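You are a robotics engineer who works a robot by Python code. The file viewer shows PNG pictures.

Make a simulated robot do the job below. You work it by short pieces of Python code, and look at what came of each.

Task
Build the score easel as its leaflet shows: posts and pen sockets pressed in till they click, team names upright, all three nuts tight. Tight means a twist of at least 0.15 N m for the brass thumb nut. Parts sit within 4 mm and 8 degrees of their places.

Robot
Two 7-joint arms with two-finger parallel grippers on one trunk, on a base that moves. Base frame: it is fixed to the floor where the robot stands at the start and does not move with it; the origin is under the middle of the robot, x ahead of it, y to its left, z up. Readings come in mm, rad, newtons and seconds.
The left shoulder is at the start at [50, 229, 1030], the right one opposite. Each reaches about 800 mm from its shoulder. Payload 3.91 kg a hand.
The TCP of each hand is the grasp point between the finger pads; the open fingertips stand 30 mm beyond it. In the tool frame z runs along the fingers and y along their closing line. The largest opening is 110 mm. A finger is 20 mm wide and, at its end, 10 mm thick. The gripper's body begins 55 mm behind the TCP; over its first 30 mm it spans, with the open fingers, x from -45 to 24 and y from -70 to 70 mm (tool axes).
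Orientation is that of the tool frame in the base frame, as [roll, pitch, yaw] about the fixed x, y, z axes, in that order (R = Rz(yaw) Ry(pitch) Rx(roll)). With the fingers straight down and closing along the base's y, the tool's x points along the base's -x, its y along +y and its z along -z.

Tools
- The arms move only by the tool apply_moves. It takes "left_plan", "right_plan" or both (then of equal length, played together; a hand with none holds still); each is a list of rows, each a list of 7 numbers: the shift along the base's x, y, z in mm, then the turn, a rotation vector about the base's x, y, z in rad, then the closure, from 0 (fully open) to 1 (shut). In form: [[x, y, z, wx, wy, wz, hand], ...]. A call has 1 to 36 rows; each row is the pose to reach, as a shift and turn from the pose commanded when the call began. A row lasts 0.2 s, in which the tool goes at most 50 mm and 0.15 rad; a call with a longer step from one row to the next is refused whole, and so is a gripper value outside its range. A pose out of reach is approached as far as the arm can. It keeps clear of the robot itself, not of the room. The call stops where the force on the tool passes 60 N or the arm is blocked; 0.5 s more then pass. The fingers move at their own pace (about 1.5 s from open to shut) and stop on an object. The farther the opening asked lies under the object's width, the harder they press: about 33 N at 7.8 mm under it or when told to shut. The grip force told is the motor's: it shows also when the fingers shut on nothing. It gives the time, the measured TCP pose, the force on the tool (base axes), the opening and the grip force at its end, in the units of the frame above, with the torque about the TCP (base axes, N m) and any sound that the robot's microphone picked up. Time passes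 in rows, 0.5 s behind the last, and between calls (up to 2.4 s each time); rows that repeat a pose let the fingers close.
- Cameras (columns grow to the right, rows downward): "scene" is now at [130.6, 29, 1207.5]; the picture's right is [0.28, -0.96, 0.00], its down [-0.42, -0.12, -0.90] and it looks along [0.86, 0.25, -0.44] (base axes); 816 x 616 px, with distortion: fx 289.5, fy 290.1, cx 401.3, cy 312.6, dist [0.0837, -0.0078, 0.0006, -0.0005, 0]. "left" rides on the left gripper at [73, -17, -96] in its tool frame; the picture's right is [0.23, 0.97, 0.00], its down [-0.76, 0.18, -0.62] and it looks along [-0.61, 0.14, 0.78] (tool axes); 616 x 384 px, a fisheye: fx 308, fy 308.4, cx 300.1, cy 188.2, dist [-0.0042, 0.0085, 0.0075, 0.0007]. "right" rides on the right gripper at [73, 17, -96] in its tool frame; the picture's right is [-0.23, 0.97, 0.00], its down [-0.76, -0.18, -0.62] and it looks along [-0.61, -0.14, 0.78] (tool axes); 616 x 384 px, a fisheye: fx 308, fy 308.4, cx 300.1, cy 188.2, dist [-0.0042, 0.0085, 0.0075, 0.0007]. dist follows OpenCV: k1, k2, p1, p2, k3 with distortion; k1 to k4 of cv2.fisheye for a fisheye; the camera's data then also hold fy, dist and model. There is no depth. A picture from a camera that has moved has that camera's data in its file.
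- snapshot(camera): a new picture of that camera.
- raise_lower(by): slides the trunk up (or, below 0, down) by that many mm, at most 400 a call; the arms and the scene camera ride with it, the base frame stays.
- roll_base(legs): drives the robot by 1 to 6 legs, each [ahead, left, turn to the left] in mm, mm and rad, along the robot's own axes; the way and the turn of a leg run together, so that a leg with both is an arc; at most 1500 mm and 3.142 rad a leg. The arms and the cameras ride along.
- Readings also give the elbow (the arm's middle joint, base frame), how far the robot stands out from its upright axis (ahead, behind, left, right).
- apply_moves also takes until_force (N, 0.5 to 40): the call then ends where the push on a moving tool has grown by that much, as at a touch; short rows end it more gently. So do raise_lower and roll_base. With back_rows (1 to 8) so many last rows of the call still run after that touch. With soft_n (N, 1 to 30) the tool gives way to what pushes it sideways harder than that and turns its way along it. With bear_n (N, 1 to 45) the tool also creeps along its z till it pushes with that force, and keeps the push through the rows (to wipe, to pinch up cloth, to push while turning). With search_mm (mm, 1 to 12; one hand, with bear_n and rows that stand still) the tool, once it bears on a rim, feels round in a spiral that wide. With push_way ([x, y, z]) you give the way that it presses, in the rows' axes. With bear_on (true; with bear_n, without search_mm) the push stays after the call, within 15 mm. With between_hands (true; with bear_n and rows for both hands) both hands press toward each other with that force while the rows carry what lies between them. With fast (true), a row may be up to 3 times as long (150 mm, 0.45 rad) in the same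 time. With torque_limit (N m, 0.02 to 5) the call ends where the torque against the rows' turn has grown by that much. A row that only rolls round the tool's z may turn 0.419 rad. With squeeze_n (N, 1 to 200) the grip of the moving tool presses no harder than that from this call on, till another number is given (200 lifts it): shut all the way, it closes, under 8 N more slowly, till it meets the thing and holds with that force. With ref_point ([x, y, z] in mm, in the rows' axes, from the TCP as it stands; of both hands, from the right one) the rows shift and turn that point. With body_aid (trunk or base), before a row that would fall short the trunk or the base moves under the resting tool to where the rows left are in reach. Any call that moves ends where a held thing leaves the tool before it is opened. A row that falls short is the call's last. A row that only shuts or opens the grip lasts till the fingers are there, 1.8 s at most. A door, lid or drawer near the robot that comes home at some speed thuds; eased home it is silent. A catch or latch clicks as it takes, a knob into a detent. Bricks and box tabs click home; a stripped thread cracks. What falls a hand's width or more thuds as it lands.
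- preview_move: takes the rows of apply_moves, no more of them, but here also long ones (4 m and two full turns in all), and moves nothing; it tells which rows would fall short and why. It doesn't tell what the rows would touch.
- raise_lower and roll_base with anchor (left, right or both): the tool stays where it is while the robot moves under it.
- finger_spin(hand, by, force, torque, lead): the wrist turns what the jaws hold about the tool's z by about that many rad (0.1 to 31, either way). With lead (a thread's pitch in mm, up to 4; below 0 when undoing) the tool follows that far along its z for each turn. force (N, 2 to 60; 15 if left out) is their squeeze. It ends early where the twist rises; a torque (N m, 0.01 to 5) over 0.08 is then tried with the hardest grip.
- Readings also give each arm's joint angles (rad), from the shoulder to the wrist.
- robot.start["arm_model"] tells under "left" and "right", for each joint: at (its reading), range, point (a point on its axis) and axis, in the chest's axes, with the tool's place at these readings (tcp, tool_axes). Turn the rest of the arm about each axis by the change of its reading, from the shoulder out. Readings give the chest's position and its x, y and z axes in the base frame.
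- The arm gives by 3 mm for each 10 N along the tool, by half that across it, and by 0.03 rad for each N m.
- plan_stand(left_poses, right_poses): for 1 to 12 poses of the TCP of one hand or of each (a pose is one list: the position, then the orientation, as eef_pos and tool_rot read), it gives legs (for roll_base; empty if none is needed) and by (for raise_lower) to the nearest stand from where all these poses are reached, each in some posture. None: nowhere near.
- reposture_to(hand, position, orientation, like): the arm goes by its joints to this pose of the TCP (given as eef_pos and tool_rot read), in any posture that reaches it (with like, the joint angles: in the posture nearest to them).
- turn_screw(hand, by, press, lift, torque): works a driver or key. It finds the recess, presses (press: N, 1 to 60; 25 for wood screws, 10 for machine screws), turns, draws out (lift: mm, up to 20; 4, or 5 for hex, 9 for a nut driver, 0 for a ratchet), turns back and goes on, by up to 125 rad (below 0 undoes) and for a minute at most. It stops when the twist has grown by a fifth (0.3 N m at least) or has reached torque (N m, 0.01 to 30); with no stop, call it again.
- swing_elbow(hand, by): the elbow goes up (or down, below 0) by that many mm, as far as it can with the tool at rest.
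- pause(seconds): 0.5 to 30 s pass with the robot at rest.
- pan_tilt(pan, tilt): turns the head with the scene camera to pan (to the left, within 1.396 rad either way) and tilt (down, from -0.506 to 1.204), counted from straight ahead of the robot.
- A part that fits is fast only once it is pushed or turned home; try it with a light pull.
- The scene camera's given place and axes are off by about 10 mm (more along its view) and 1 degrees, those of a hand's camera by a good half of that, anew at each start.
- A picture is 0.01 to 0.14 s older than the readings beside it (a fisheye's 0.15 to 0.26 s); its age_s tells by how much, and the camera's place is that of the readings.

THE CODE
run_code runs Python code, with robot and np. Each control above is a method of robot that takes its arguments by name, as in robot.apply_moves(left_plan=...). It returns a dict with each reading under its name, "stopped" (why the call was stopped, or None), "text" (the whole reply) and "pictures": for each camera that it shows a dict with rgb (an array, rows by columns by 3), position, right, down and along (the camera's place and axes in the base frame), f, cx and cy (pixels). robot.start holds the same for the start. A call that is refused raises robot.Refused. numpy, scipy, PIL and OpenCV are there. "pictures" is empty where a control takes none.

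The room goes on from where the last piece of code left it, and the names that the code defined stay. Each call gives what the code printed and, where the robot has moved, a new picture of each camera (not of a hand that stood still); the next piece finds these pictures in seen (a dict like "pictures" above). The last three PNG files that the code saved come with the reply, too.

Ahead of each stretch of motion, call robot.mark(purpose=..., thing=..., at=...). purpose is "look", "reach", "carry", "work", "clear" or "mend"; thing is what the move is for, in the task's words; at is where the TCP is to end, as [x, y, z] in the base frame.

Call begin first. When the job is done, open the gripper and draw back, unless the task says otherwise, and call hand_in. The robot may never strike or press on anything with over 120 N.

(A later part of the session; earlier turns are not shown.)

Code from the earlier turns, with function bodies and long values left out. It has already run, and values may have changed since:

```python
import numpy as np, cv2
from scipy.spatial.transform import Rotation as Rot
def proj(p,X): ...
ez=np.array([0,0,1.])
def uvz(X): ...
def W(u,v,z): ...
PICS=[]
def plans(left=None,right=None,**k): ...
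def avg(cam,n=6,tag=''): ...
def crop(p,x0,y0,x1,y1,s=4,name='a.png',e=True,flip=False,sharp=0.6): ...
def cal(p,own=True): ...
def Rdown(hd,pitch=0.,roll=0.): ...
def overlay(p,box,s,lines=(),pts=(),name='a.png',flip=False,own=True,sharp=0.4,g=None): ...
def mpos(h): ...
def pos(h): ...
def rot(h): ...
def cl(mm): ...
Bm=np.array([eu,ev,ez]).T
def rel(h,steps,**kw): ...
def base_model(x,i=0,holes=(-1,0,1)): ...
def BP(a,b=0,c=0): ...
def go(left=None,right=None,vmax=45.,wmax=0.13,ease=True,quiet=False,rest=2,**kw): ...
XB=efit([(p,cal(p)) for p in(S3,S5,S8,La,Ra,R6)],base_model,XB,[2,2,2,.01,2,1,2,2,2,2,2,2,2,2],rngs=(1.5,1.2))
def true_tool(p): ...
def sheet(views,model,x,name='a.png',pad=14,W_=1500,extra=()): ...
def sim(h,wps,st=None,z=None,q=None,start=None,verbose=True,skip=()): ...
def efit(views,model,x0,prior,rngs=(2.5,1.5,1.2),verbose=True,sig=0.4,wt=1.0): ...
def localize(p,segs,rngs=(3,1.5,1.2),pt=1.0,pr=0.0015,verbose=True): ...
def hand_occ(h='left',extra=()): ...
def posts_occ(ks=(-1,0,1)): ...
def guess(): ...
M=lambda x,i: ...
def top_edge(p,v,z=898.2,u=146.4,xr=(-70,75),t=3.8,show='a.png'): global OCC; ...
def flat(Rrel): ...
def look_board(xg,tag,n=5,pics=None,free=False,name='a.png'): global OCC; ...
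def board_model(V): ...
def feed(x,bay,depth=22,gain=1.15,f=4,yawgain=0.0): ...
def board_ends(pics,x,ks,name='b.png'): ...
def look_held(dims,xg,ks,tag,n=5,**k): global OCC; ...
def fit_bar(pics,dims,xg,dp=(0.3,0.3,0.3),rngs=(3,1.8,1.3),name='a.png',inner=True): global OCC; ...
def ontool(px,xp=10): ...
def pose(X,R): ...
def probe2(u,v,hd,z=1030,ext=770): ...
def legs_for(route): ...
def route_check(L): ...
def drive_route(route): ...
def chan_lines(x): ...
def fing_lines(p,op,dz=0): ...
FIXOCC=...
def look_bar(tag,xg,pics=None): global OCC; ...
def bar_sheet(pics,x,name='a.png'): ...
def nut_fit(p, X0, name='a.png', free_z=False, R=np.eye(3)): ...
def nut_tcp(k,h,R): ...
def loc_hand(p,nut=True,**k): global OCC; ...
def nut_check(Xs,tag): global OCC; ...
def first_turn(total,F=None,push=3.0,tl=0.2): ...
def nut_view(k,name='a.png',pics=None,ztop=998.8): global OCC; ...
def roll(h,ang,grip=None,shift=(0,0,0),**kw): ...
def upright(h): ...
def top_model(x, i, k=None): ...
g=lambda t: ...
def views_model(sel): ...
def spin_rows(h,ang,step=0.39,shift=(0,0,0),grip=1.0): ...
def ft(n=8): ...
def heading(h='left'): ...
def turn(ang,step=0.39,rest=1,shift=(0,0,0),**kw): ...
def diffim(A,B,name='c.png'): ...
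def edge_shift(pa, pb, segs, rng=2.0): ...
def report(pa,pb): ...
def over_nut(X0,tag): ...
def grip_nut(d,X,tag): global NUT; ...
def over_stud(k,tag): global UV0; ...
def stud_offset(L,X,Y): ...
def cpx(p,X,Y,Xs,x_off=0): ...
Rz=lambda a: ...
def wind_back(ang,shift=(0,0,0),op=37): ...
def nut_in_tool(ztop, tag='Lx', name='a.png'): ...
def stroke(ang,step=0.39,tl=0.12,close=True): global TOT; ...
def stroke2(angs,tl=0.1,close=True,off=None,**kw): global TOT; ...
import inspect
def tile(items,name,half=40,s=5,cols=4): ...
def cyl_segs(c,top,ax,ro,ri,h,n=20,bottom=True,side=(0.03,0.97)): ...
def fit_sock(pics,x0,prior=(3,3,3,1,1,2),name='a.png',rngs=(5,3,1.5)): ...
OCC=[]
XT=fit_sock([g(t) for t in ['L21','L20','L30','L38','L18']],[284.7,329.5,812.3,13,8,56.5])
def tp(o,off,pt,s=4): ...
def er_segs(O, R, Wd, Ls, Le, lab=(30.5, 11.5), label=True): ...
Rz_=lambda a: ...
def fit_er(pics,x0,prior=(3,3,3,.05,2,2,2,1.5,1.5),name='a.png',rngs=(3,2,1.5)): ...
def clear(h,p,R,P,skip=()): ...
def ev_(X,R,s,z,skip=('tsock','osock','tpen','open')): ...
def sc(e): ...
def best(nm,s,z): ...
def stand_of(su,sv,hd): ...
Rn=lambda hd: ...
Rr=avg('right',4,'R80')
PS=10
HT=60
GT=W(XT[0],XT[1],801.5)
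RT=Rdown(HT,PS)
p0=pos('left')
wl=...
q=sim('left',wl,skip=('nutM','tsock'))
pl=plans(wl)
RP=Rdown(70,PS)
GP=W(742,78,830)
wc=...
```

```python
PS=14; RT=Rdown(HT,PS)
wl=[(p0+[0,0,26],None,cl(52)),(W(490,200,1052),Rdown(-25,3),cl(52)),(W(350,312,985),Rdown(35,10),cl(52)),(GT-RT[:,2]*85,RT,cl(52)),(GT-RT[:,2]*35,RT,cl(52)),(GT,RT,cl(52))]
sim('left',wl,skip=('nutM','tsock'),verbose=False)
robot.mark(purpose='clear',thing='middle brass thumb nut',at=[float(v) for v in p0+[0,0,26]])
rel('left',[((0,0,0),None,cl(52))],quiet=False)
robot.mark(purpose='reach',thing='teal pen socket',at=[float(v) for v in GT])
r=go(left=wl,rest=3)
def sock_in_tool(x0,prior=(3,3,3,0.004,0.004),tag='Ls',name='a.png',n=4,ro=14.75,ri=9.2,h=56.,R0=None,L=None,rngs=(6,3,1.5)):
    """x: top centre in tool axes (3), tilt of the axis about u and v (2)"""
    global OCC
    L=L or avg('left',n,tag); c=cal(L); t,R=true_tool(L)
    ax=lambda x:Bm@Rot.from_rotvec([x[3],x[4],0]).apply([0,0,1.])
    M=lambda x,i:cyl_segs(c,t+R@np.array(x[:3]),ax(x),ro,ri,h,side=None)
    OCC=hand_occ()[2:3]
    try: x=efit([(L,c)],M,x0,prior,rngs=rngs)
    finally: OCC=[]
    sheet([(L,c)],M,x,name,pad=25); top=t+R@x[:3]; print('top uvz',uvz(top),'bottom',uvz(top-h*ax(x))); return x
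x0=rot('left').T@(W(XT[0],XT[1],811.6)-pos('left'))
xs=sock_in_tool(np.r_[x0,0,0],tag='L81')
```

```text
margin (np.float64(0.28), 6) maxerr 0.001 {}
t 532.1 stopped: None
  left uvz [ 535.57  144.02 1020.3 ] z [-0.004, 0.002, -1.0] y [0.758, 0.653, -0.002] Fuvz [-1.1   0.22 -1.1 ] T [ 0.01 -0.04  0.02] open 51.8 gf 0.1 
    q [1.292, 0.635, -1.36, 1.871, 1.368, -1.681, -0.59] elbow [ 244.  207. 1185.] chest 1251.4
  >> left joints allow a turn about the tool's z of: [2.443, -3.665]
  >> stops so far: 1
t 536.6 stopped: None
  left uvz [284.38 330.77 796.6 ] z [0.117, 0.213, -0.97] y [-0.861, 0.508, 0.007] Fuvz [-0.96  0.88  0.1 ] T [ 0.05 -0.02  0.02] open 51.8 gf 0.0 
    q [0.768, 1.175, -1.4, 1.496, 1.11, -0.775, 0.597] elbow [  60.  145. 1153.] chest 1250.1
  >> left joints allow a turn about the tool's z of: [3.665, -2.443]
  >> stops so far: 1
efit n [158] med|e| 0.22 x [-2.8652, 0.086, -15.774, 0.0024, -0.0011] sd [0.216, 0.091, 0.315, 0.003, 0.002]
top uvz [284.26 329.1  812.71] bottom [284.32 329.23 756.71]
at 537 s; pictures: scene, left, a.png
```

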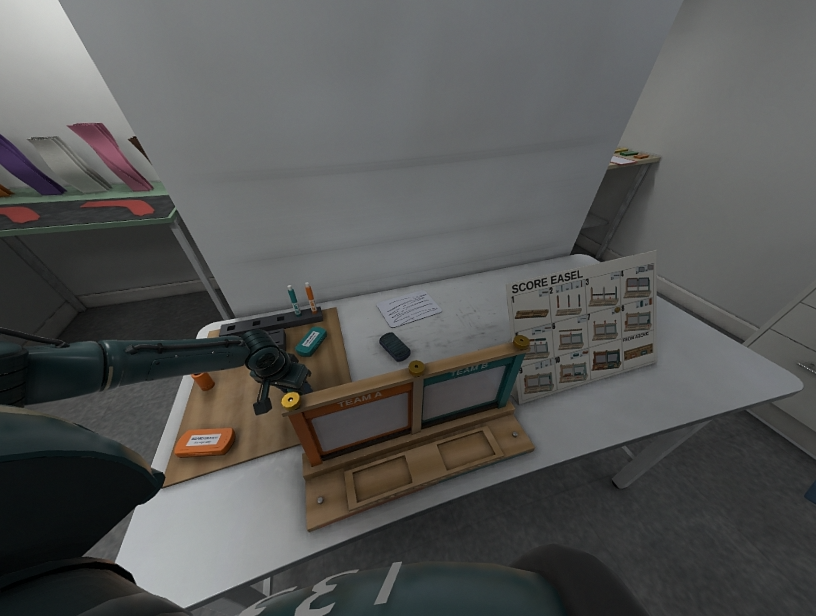

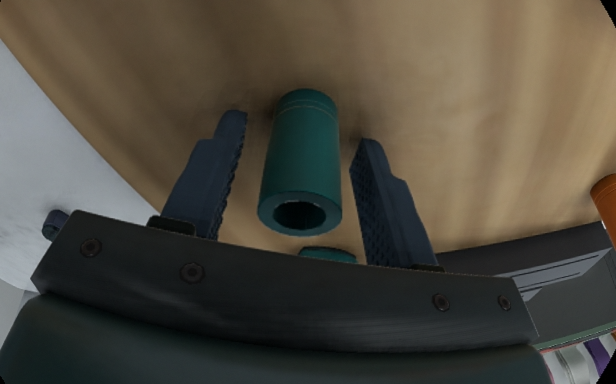

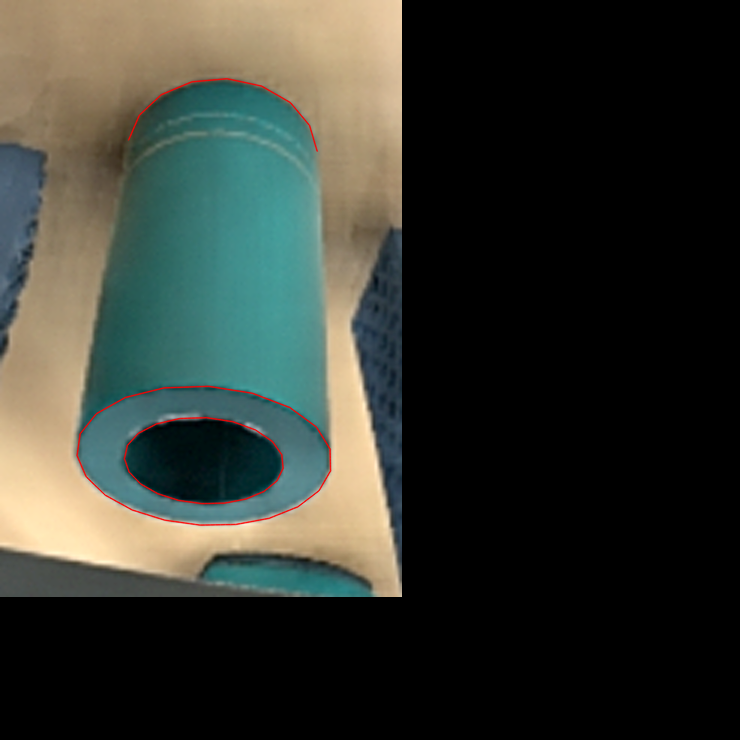

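```python
r=rel('left',[((0,0,0),None,1.0)])
p0=pos('left'); R0=rot('left')
HOLD={'o':xs[:3]+R0.T@(-56*ez),'R':R0.T@Bm}   # bottom centre of the socket
def sock_tool(B,hd): R=Rot.from_euler('z',np.radians(hd-HT)).as_matrix()@R0; return B-R@HOLD['o'],R
HP=84
GP,RP=sock_tool(W(742.2,78.2,807),HP)
wc=[(p0+[0,0,70],None),(W(325,315,985),None),(W(470,225,1075),None),(W(620,85,1078),sock_tool(GP,72)[1]),(W(712,42,990),RP),(GP+Bm@[-2,-10,45],RP),(GP,RP)]
sim('left',wc,skip=('tsock',))
pl=plans(wc); print(len(pl['left_plan'])); print(robot.preview_move(**pl)['text'])
```

```text
t 537.4 stopped: None
  left uvz [284.38 330.77 796.9 ] z [0.118, 0.214, -0.97] y [-0.861, 0.508, 0.007] Fuvz [ 0.76 -0.52 -0.2 ] T [-0.01 -0.01  0.01] open 28.7 gf 33.4 
    q [0.768, 1.175, -1.4, 1.496, 1.11, -0.775, 0.597] elbow [  60.  145. 1153.] chest 1250.1
  >> left joints allow a turn about the tool's z of: [3.665, -2.443]
  >> stops so far: 1
  at [284. 331. 867.] q [ 0.85  1.3  -1.35  1.67  1.16 -0.91  0.6 ] elbow [  40.  139. 1186.] err 0.000
  at [325. 315. 985.] q [ 1.05  1.34 -1.24  1.89  1.25 -1.25  0.68] elbow [  36.  141. 1212.] err 0.000
  at [ 470.  225. 1075.] q [ 1.28  0.93 -1.18  2.02  1.25 -1.68  1.11] elbow [ 153.  197. 1199.] err 0.000
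  at [ 620.   85. 1078.] q [ 1.35  0.28 -1.29  1.83  1.16 -1.89  1.74] elbow [ 350.  179. 1188.] err 0.000
  at [712.  42. 990.] q [ 1.24 -0.05 -1.43  1.39  0.99 -1.75  1.89] elbow [ 432.  114. 1154.] err 0.000
  at [740.  69. 892.] q [ 1.13 -0.15 -1.52  1.03  0.9  -1.49  1.74] elbow [ 445.   83. 1122.] err 0.000
  at [742.  79. 847.] q [ 1.07 -0.19 -1.56  0.87  0.87 -1.37  1.68] elbow [ 449.   66. 1107.] err 0.000
  margin (np.float64(0.12), 6) maxerr 0.000 {'wrist': (35, 'postR', [742.0, 79.0, 847.0]), 'body': (21, 'postR', [742.0, 79.0, 847.0])}
21
every row is in reach
at 537 s; pictures: scene, left
```

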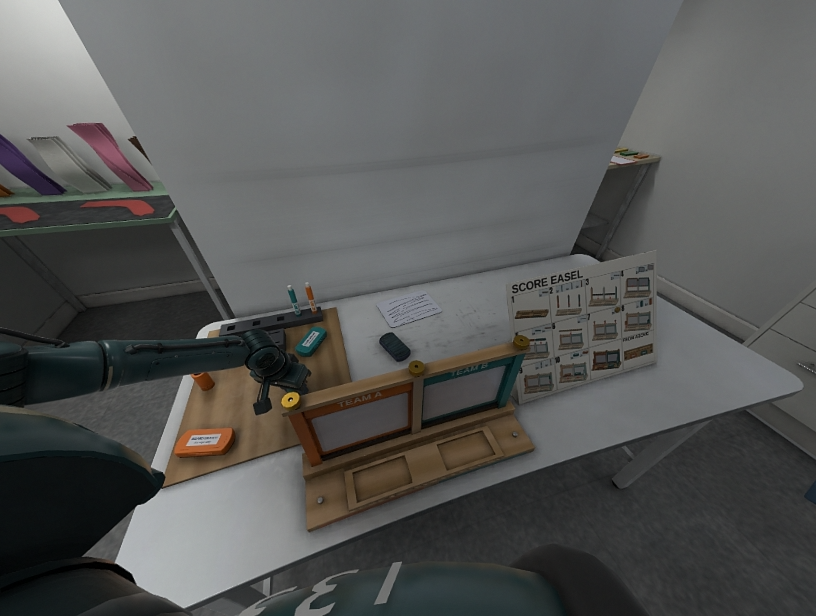

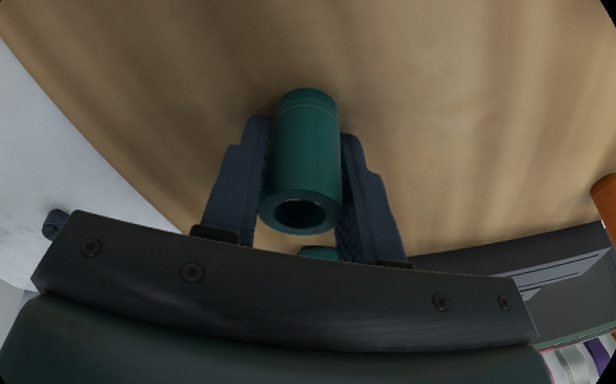

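```python
robot.mark(purpose='carry',thing='teal pen socket',at=[float(v) for v in GP])
r=go(left=wc,rest=3)
L=avg('left',6,'L82'); crop(L,230,20,380,170,s=7,name='b.png')
xs2=sock_in_tool(np.r_[xs[:3],0,0],prior=(1,0.5,1,0.02,0.02),L=L,rngs=(3,1.5))
```

```text
t 542.3 stopped: None
  left uvz [741.04  78.47 852.3 ] z [0.022, 0.239, -0.971] y [-0.994, 0.112, 0.005] Fuvz [-0.06  0.61 -0.4 ] T [-0.01 -0.01 -0.01] open 28.9 gf 33.5 
    q [1.133, -0.183, -1.656, 0.892, 0.979, -1.339, 1.726] elbow [ 451.   75. 1120.] chest 1250.9
  >> left joints allow a turn about the tool's z of: [4.712, -1.396]
  >> stops so far: 1
efit n [152] med|e| 0.20 x [-2.3718, -0.0942, -15.8829, 0.0078, 0.0033] sd [0.27, 0.1, 0.394, 0.004, 0.002]
top uvz [741.58  76.66 867.89] bottom [741.39  77.09 811.89]
at 542 s; pictures: scene, left, b.png, a.png
```

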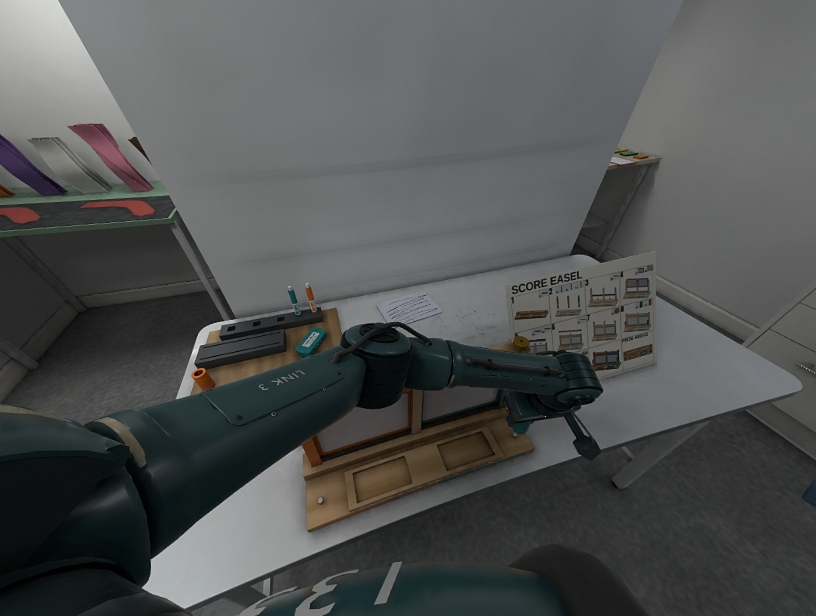

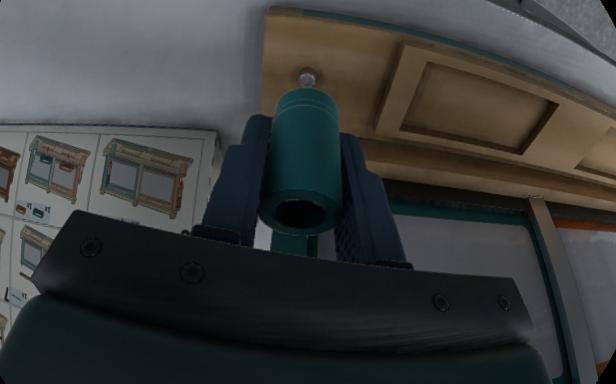

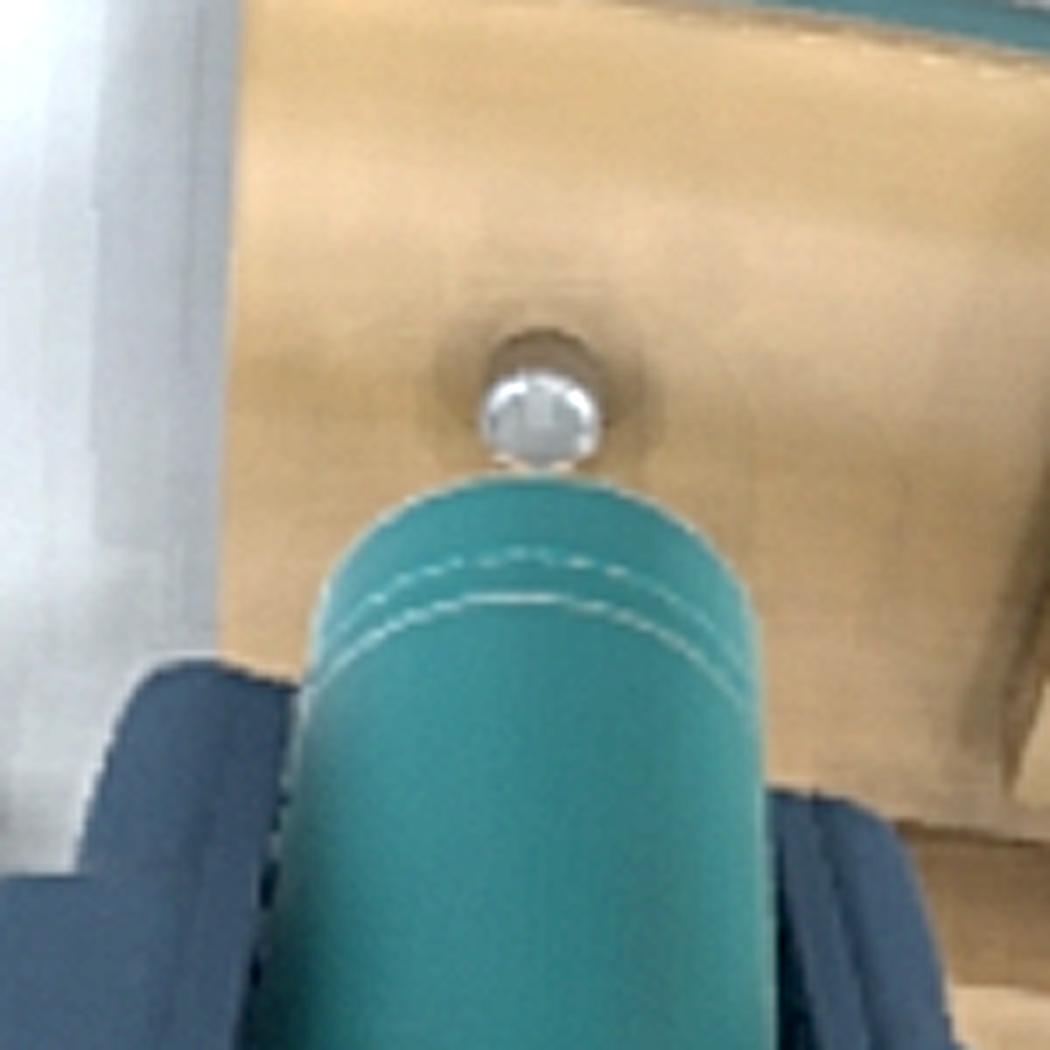

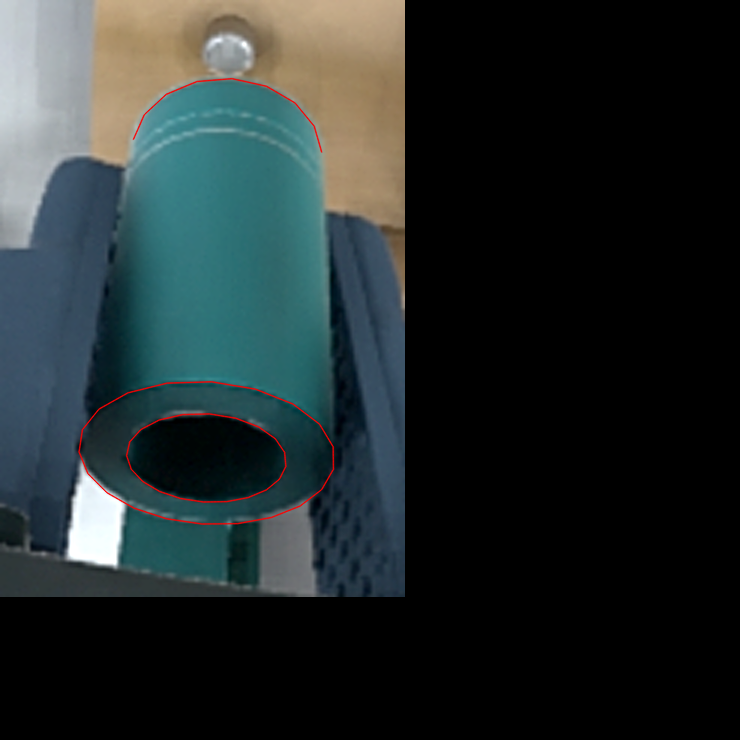

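```python
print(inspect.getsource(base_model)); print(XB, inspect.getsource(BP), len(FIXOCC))
def sock_occ(L,x):
    t,R=true_tool(L); return [(t+R@x[:3]-28*ez,Bm,np.array([16,16,30.]))]
def loc_base(L,extra=(),**k):
    global OCC
    OCC=hand_occ()[:3]+FIXOCC+posts_occ()+list(extra)
    try: return localize(L,base_model(XB,holes=()),pt=1.5,**k)
    finally: OCC=[]
c=loc_base(L,sock_occ(L,xs2))
M=lambda x,i:cyl_segs(c,W(x[0],x[1],x[2]),ez,x[3],0,x[4],n=12,side=None)
xp=efit([(L,c)],M,[742,78.2,773.8,4.8,6.0],[2,2,0.2,0.5,0.5],rngs=(3,1.5))
t,R=true_tool(L); print('true tcp',uvz(t))
xs2=sock_in_tool(np.r_[xs[:3],0,0],prior=(1,0.5,1,0.02,0.02),L=L,rngs=(3,1.5),name='c.png')
overlay(L,(240,0,616,240),4,[list(s) for s in base_model(XB,holes=())]+[(list(s),1) for s in M(xp,0)],name='b.png')
crop(L,0,120,230,300,s=6,name='a.png',flip=True)
```

```text
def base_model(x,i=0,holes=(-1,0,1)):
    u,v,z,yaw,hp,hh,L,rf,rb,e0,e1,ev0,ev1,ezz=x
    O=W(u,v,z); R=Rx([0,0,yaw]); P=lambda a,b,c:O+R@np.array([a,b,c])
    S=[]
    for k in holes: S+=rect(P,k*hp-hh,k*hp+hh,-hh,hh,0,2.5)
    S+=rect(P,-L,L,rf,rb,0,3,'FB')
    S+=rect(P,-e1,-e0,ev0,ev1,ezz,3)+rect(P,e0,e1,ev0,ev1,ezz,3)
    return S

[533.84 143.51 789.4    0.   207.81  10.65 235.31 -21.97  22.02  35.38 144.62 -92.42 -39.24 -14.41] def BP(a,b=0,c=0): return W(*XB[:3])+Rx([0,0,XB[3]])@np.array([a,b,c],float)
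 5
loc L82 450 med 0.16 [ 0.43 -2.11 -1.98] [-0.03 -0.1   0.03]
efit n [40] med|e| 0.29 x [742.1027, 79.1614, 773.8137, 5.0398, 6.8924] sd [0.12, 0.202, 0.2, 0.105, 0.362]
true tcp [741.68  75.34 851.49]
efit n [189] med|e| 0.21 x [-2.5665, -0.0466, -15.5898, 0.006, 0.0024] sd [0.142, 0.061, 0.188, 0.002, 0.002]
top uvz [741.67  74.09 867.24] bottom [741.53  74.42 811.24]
at 542 s; pictures: c.png, b.png, a.png
```

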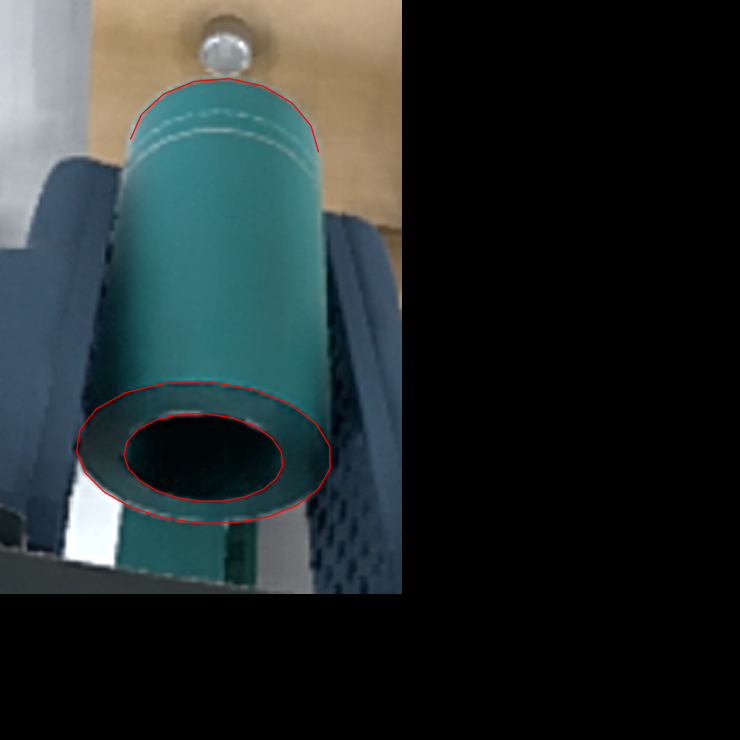

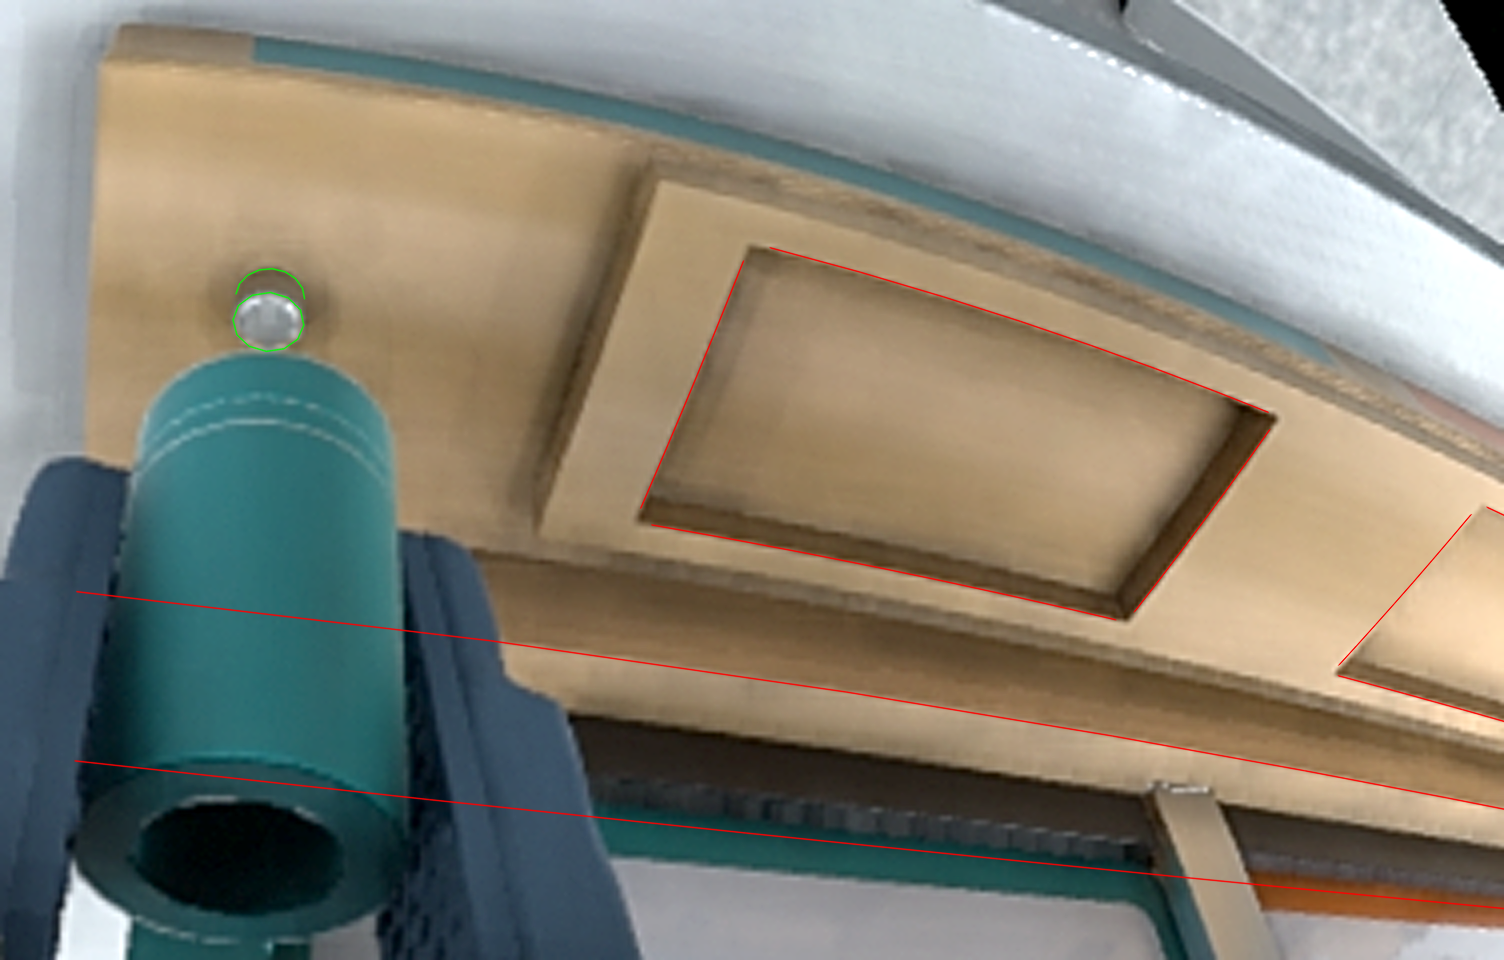

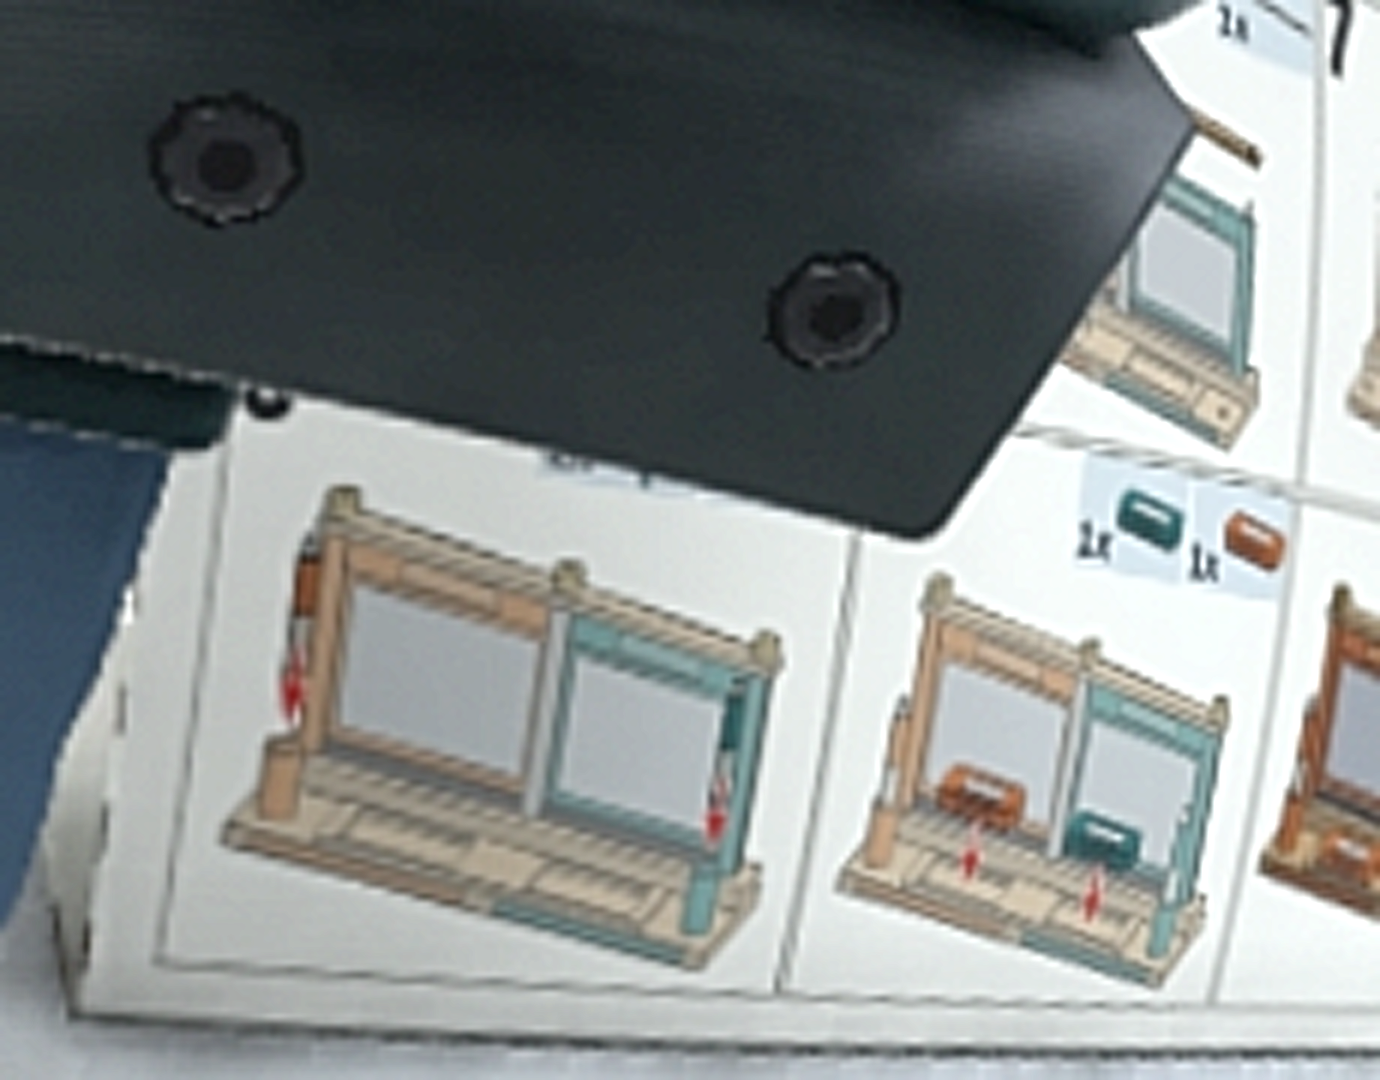

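```python
OCC=[]
e0,e1,ev0,ev1=XB[9:13]
M1=lambda x,i:[[BP(a,ev1,x[0]-XB[2]),BP(a+15,ev1,x[0]-XB[2])] for a in np.arange(e0+8,e1-20,15)]
z1=efit([(L,c)],M1,[767.5],[2],rngs=(3,1.5))
M2=lambda x,i:[[BP(e0,b,x[0]-XB[2]),BP(e0,b+10,x[0]-XB[2])] for b in np.arange(ev0+12,ev1-12,10)]
z2=efit([(L,c)],M2,[767.5],[2],rngs=(3,1.5))
M3=lambda x,i:[[BP(a,XB[7],x[0]-XB[2]),BP(a+6,XB[7],x[0]-XB[2])] for a in (165,171)]
z3=efit([(L,c)],M3,[767.5],[2],rngs=(3,1.5))
overlay(L,(260,40,560,180),5,[list(s) for s in M1(z1,0)+M2(z2,0)+M3(z3,0)],name='a.png')
for zt in (773,774,775,776): print(zt,efit([(L,c)],M,[742,78.2,zt,5,7.0],[2,2,0.02,0.5,1.5],rngs=(3,1.5),verbose=False))
# other views of the right peg
V=[p for p in PICS if p['cam']=='left' and p['tag'] in('Lr0','Lr1','Lr2')]
print([ (p['tag'],np.ravel(proj(cal(p),W(742,78,774))).round()) for p in V])
```

```text
efit n [65] med|e| 0.13 x [767.3416] sd [0.111]
efit n [22] med|e| 0.12 x [767.3688] sd [0.159]
efit n [10] med|e| 0.77 x [767.1719] sd [0.436]
773 [742.05  79.83 773.     5.04   7.75]
774 [742.1   79.2  774.     5.     7.71]
775 [742.14  78.59 775.     4.97   7.67]
776 [742.18  77.97 776.     4.94   7.63]
[('Lr0', array([327.,  94.])), ('Lr1', array([334.,  92.])), ('Lr2', array([337.,  89.]))]
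at 542 s; pictures: a.png
```

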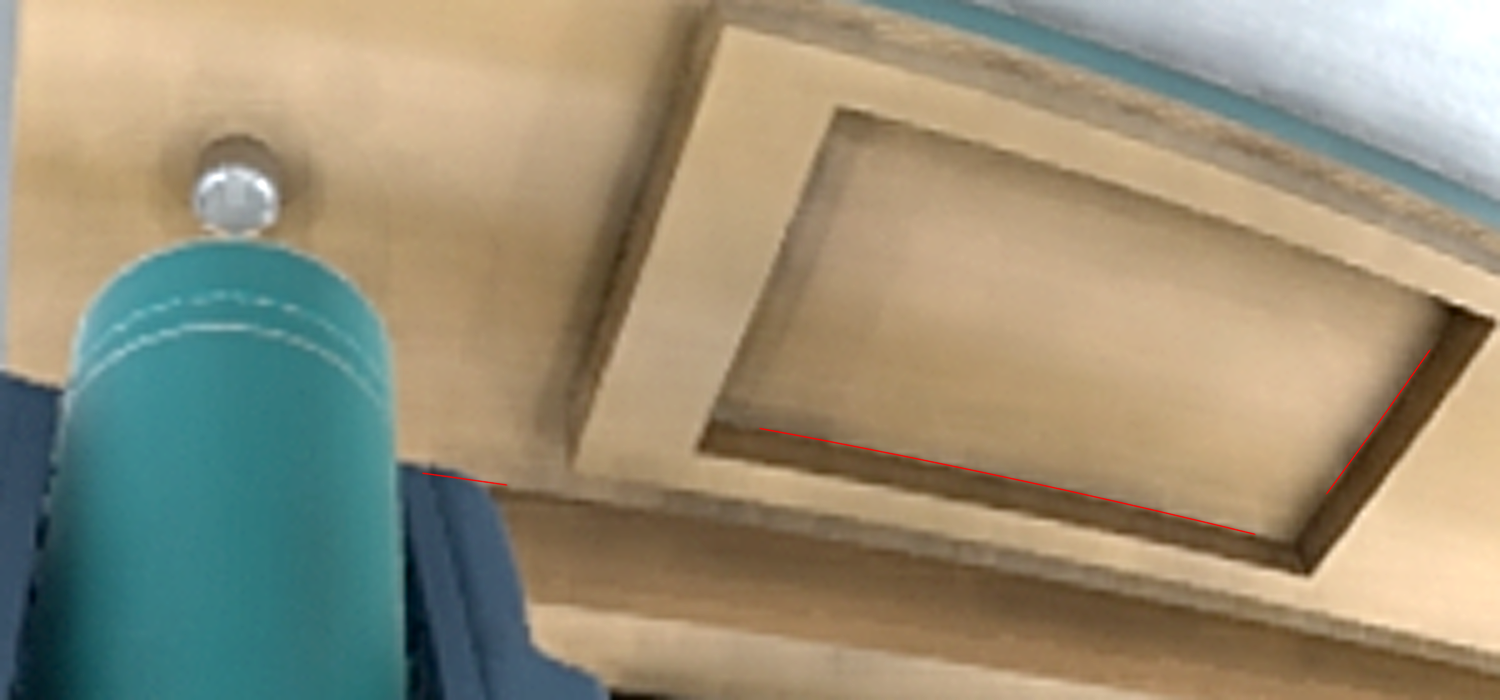

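```python
PEGR=W(742.1,78.5,775); PEGL=W(2*XB[0]-742.1,78.5,775)
SB=xs2.copy()
def sock_meas(tag,peg,name='a.png'):
    L=avg('left',6,tag); x=sock_in_tool(SB,prior=(0.7,0.4,0.7,0.015,0.015),L=L,rngs=(3,1.5),name=name)
    c=loc_base(L,sock_occ(L,x)); x=sock_in_tool(x,prior=(0.7,0.4,0.7,0.015,0.015),L=L,rngs=(1.5,),name=name)
    t,R=true_tool(L); ax=Bm@Rot.from_rotvec([x[3],x[4],0]).apply([0,0,1.]); B=t+R@x[:3]-56*ax
    d=Bm.T@(peg-B); print('peg - foot',d,'tcp true',uvz(t),'read',uvz(mpos('left'))); return d,x
robot.mark(purpose='carry',thing='teal pen socket',at=[float(v) for v in pos('left')+Bm@[0.6,4.1,-44]])
r=rel('left',[((0.3,2.2,-10),None,1.0),((0.6,4.0,-22),None,1.0),((0.6,4.0,-29),None,1.0),((0.6,4.0,-31.5),None,1.0),((0.6,4.0,-31.5),None,1.0),((0.6,4.0,-31.5),None,1.0)])
d,x=sock_meas('L83',PEGR)
```

```text
t 543.6 stopped: None
  left uvz [740.86  80.29 819.  ] z [0.024, 0.243, -0.97] y [-0.994, 0.111, 0.003] Fuvz [-0.22  0.04  0.  ] T [ 0.01 -0.02 -0.01] open 28.9 gf 33.1 
    q [1.07, -0.232, -1.672, 0.757, 0.946, -1.262, 1.684] elbow [ 458.   57. 1105.] chest 1250.9
  >> left joints allow a turn about the tool's z of: [4.712, -1.396]
  >> stops so far: 1
efit n [163] med|e| 0.27 x [-2.2465, -0.1315, -16.0994, 0.0162, 0.0016] sd [0.189, 0.078, 0.268, 0.003, 0.002]
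top uvz [742.83  77.52 836.05] bottom [742.74  78.43 780.06]
loc L83 435 med 0.17 [ 2.02 -2.12 -0.26] [-0.03 -0.09 -0.  ]
efit n [221] med|e| 0.28 x [-2.4809, -0.0286, -15.724, 0.0142, 0.0012] sd [0.115, 0.06, 0.141, 0.002, 0.002]
top uvz [741.16  76.19 834.18] bottom [741.1   76.98 778.19]
peg - foot [ 1.    1.52 -3.19] tcp true [741.23  77.64 818.33] read [740.86  80.29 819.  ]
at 544 s; pictures: scene, left, a.png
```

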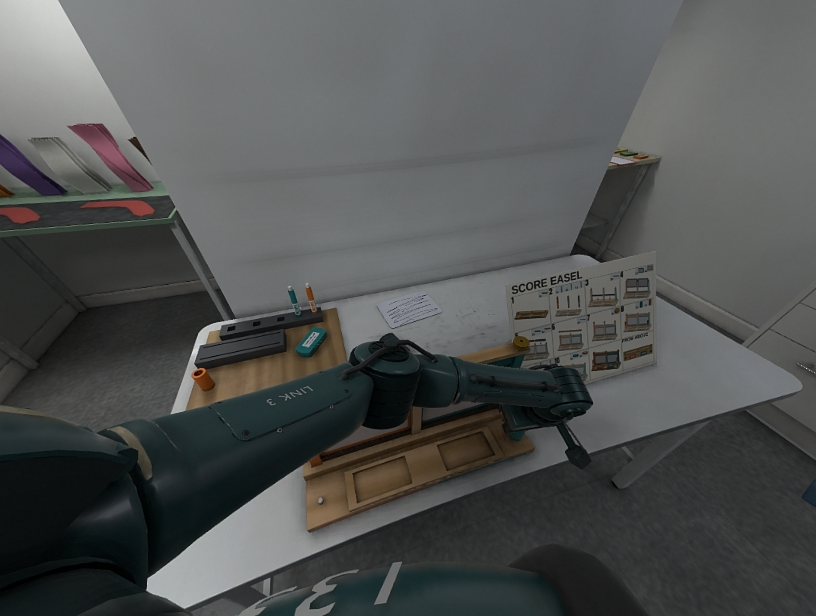

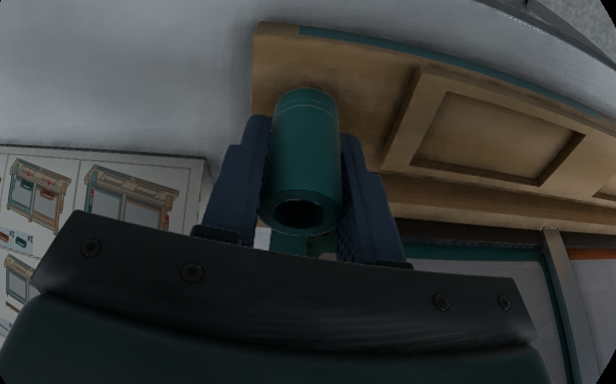

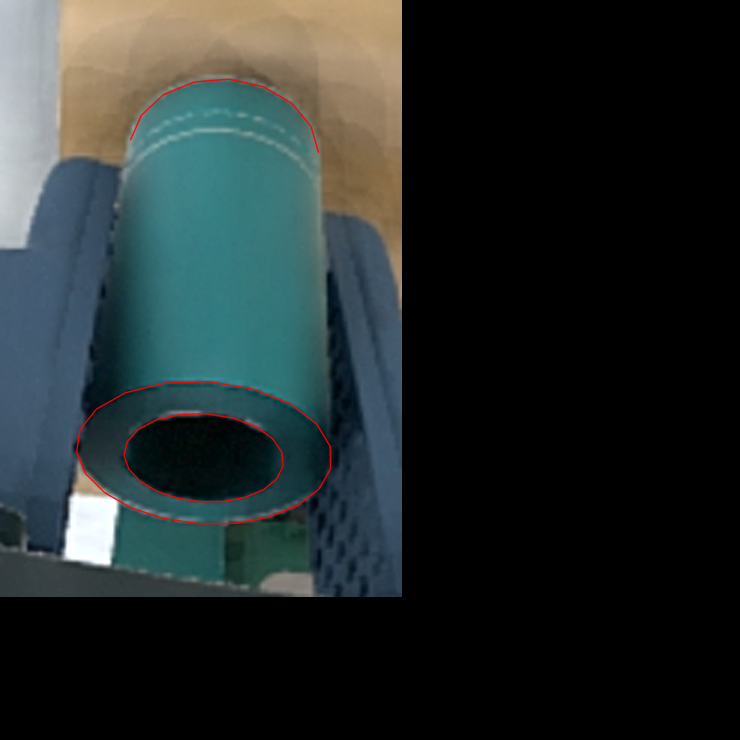

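```python
robot.mark(purpose='work',thing='teal pen socket',at=[float(v) for v in pos('left')+Bm@[0.8,1.5,-11]])
r=rel('left',[((0.8,1.5,0),None,1.0),((0.8,1.5,-1),None,1.0)]+[((0.8,1.5,-1-1.5*k),None,1.0) for k in range(1,9)],until_force=5)
d,x=sock_meas('L84',PEGR)
```

```text
t 544.9 stopped: stopped in row 4 (left hand): the force on the tool changed by as much as was asked; the commanded pose now lies on the row's line, as far along as the tool got
  left uvz [742.21  82.61 817.7 ] z [0.023, 0.241, -0.97] y [-0.994, 0.112, 0.004] Fuvz [-0.74 -2.27 -0.2 ] T [-0.09  0.06 -0.01] open 28.9 gf 33.2 
    q [1.066, -0.244, -1.667, 0.726, 0.949, -1.253, 1.663] elbow [ 460.   54. 1108.] chest 1250.9
  >> left joints allow a turn about the tool's z of: [4.712, -1.396]
  >> stops so far: 1
  >> stopped in row 4 (left hand): the force on the tool changed by as much as was asked; the commanded pose now lies on the row's line, as far along as the tool got
efit n [147] med|e| 0.25 x [-2.1343, -0.1993, -16.25, 0.0161, 0.004] sd [0.223, 0.084, 0.32, 0.003, 0.002]
top uvz [743.98  79.75 833.45] bottom [743.76  80.65 777.46]
loc L84 426 med 0.16 [ 1.94 -2.11 -0.82] [-0.03 -0.09  0.01]
efit n [203] med|e| 0.27 x [-2.4202, -0.0518, -15.792, 0.0131, 0.0058] sd [0.122, 0.061, 0.153, 0.002, 0.002]
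top uvz [742.39  78.06 831.86] bottom [742.06  78.8  775.87]
peg - foot [ 0.04 -0.3  -0.87] tcp true [742.41  79.58 815.96] read [742.21  82.61 817.7 ]
at 545 s; pictures: scene, a.png
```

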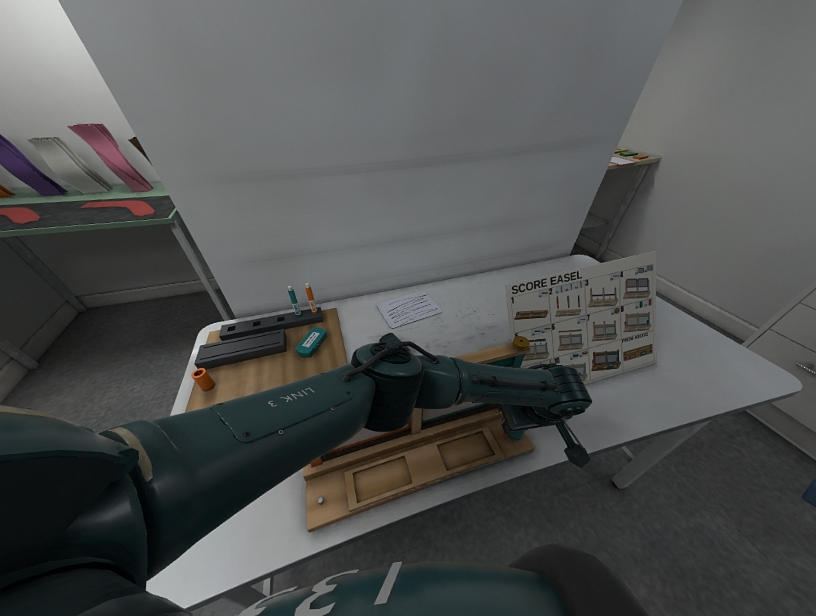

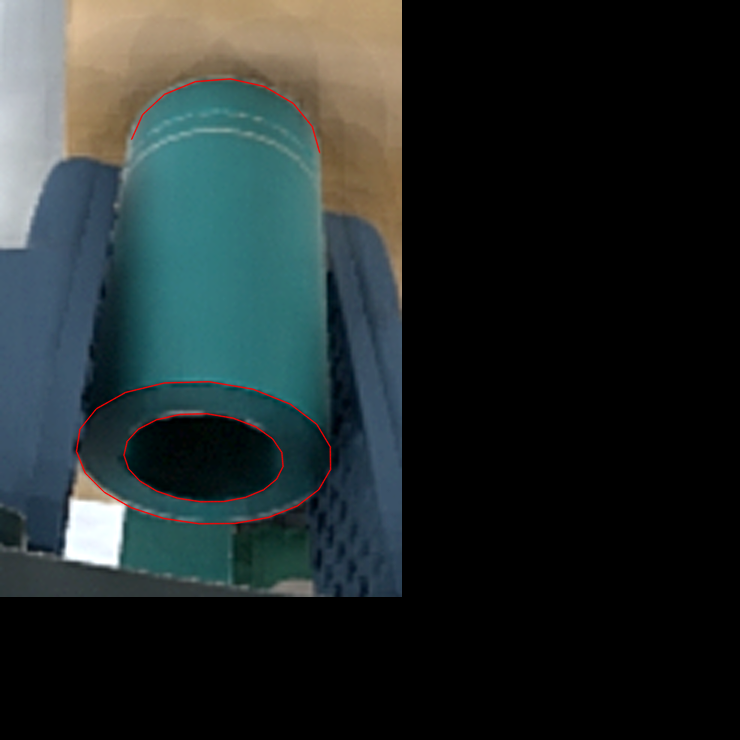

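```python
r=rel('left',[((0,-0.3,-1.5*k),None,1.0) for k in range(1,9)],until_force=10)
d,x=sock_meas('L85',PEGR)
```

```text
t 546.8 stopped: stopped in row 7 (left hand): the force on the tool changed by as much as was asked; the commanded pose now lies on the row's line, as far along as the tool got
  left uvz [743.38  82.1  813.7 ] z [0.017, 0.238, -0.971] y [-0.993, 0.114, 0.01] Fuvz [-3.63 -1.9   1.  ] T [-0.1   0.11  0.  ] open 28.9 gf 32.6 
    q [1.058, -0.258, -1.663, 0.691, 0.951, -1.246, 1.646] elbow [ 458.   47. 1106.] chest 1250.9
  >> left joints allow a turn about the tool's z of: [4.712, -1.396]
  >> stops so far: 1
  >> stopped in row 7 (left hand): the force on the tool changed by as much as was asked; the commanded pose now lies on the row's line, as far along as the tool got
efit n [157] med|e| 0.26 x [-2.0965, -0.2003, -16.2864, 0.01, 0.0117] sd [0.201, 0.077, 0.286, 0.003, 0.002]
top uvz [744.1   79.89 828.62] bottom [743.44  80.45 772.63]
loc L85 428 med 0.16 [ 1.68 -1.31 -1.56] [-0.04 -0.08 -0.07]
efit n [199] med|e| 0.26 x [-2.3822, -0.0755, -15.8278, 0.007, 0.0109] sd [0.124, 0.062, 0.159, 0.002, 0.002]
top uvz [742.7   78.14 828.16] bottom [742.09  78.53 772.17]
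peg - foot [ 0.01 -0.03  2.83] tcp true [742.61  79.63 812.23] read [743.38  82.1  813.7 ]
at 547 s; pictures: scene, left, a.png
```

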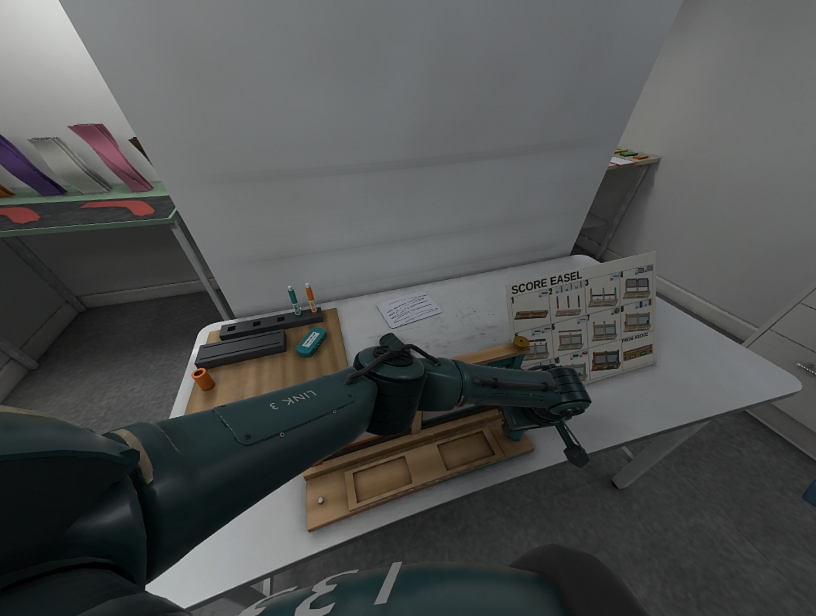

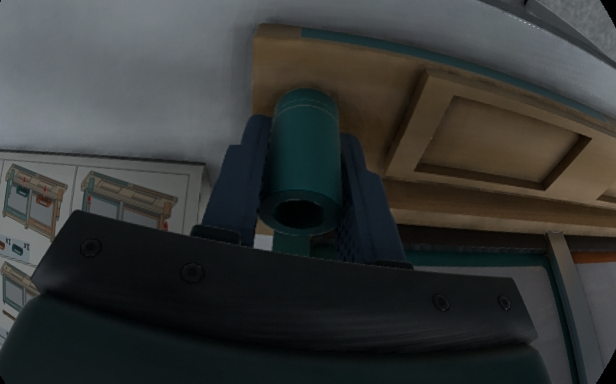

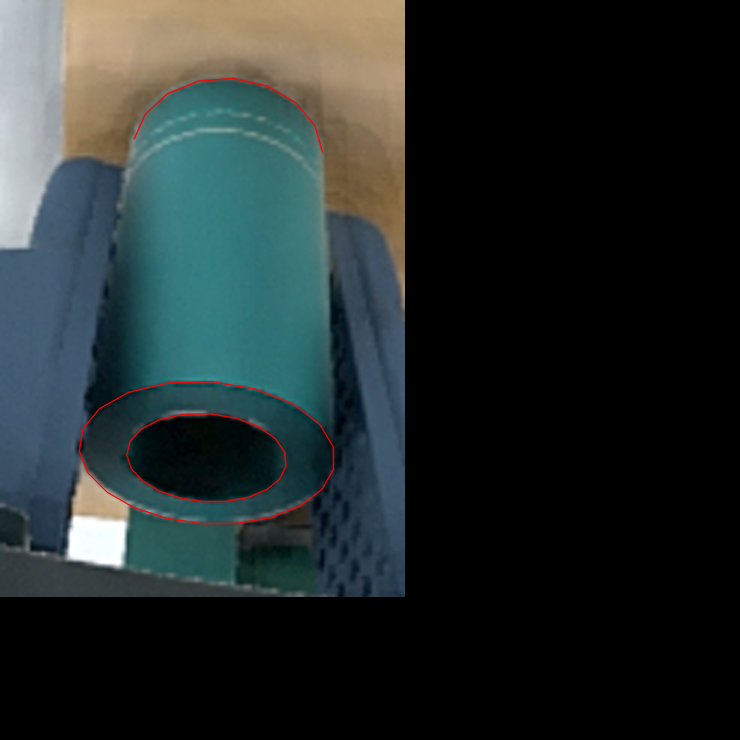

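```python
r=rel('left',[((-1.0,-0.4,-1),None,1.0)]+[((-1.0,-0.4,-1-2*k),None,1.0) for k in range(1,10)],until_force=26)
d,x=sock_meas('L86',PEGR)
```

```text
t 549.2 stopped: stopped in row 10 (left hand): the force on the tool changed by as much as was asked; the commanded pose now lies on the row's line, as far along as the tool got
  left uvz [742.8   81.94 809.  ] z [0.019, 0.24, -0.971] y [-0.993, 0.114, 0.008] Fuvz [-4.59 -2.58  4.3 ] T [-0.05  0.1   0.  ] open 28.9 gf 33.0 
    q [1.045, -0.267, -1.656, 0.67, 0.937, -1.236, 1.635] elbow [ 460.   45. 1102.] chest 1251.6
  >> left joints allow a turn about the tool's z of: [4.712, -1.396]
  >> heard: snap
  >> stops so far: 1
  >> stopped in row 10 (left hand): the force on the tool changed by as much as was asked; the commanded pose now lies on the row's line, as far along as the tool got
efit n [147] med|e| 0.23 x [-2.2683, -0.1356, -15.9663, 0.0042, 0.008] sd [0.25, 0.095, 0.365, 0.003, 0.002]
top uvz [744.4   80.75 823.98] bottom [743.95  80.98 767.98]
loc L86 422 med 0.18 [ 2.1  -1.64 -2.06] [-0.04 -0.08  0.  ]
efit n [178] med|e| 0.24 x [-2.1674, -0.155, -16.1006, 0.0061, 0.0081] sd [0.151, 0.071, 0.206, 0.002, 0.002]
top uvz [742.75  77.82 824.03] bottom [742.29  78.16 768.03]
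peg - foot [-0.19  0.34  6.97] tcp true [742.63  79.6  807.88] read [742.8   81.94 809.  ]
at 549 s; pictures: scene, left, a.png
```

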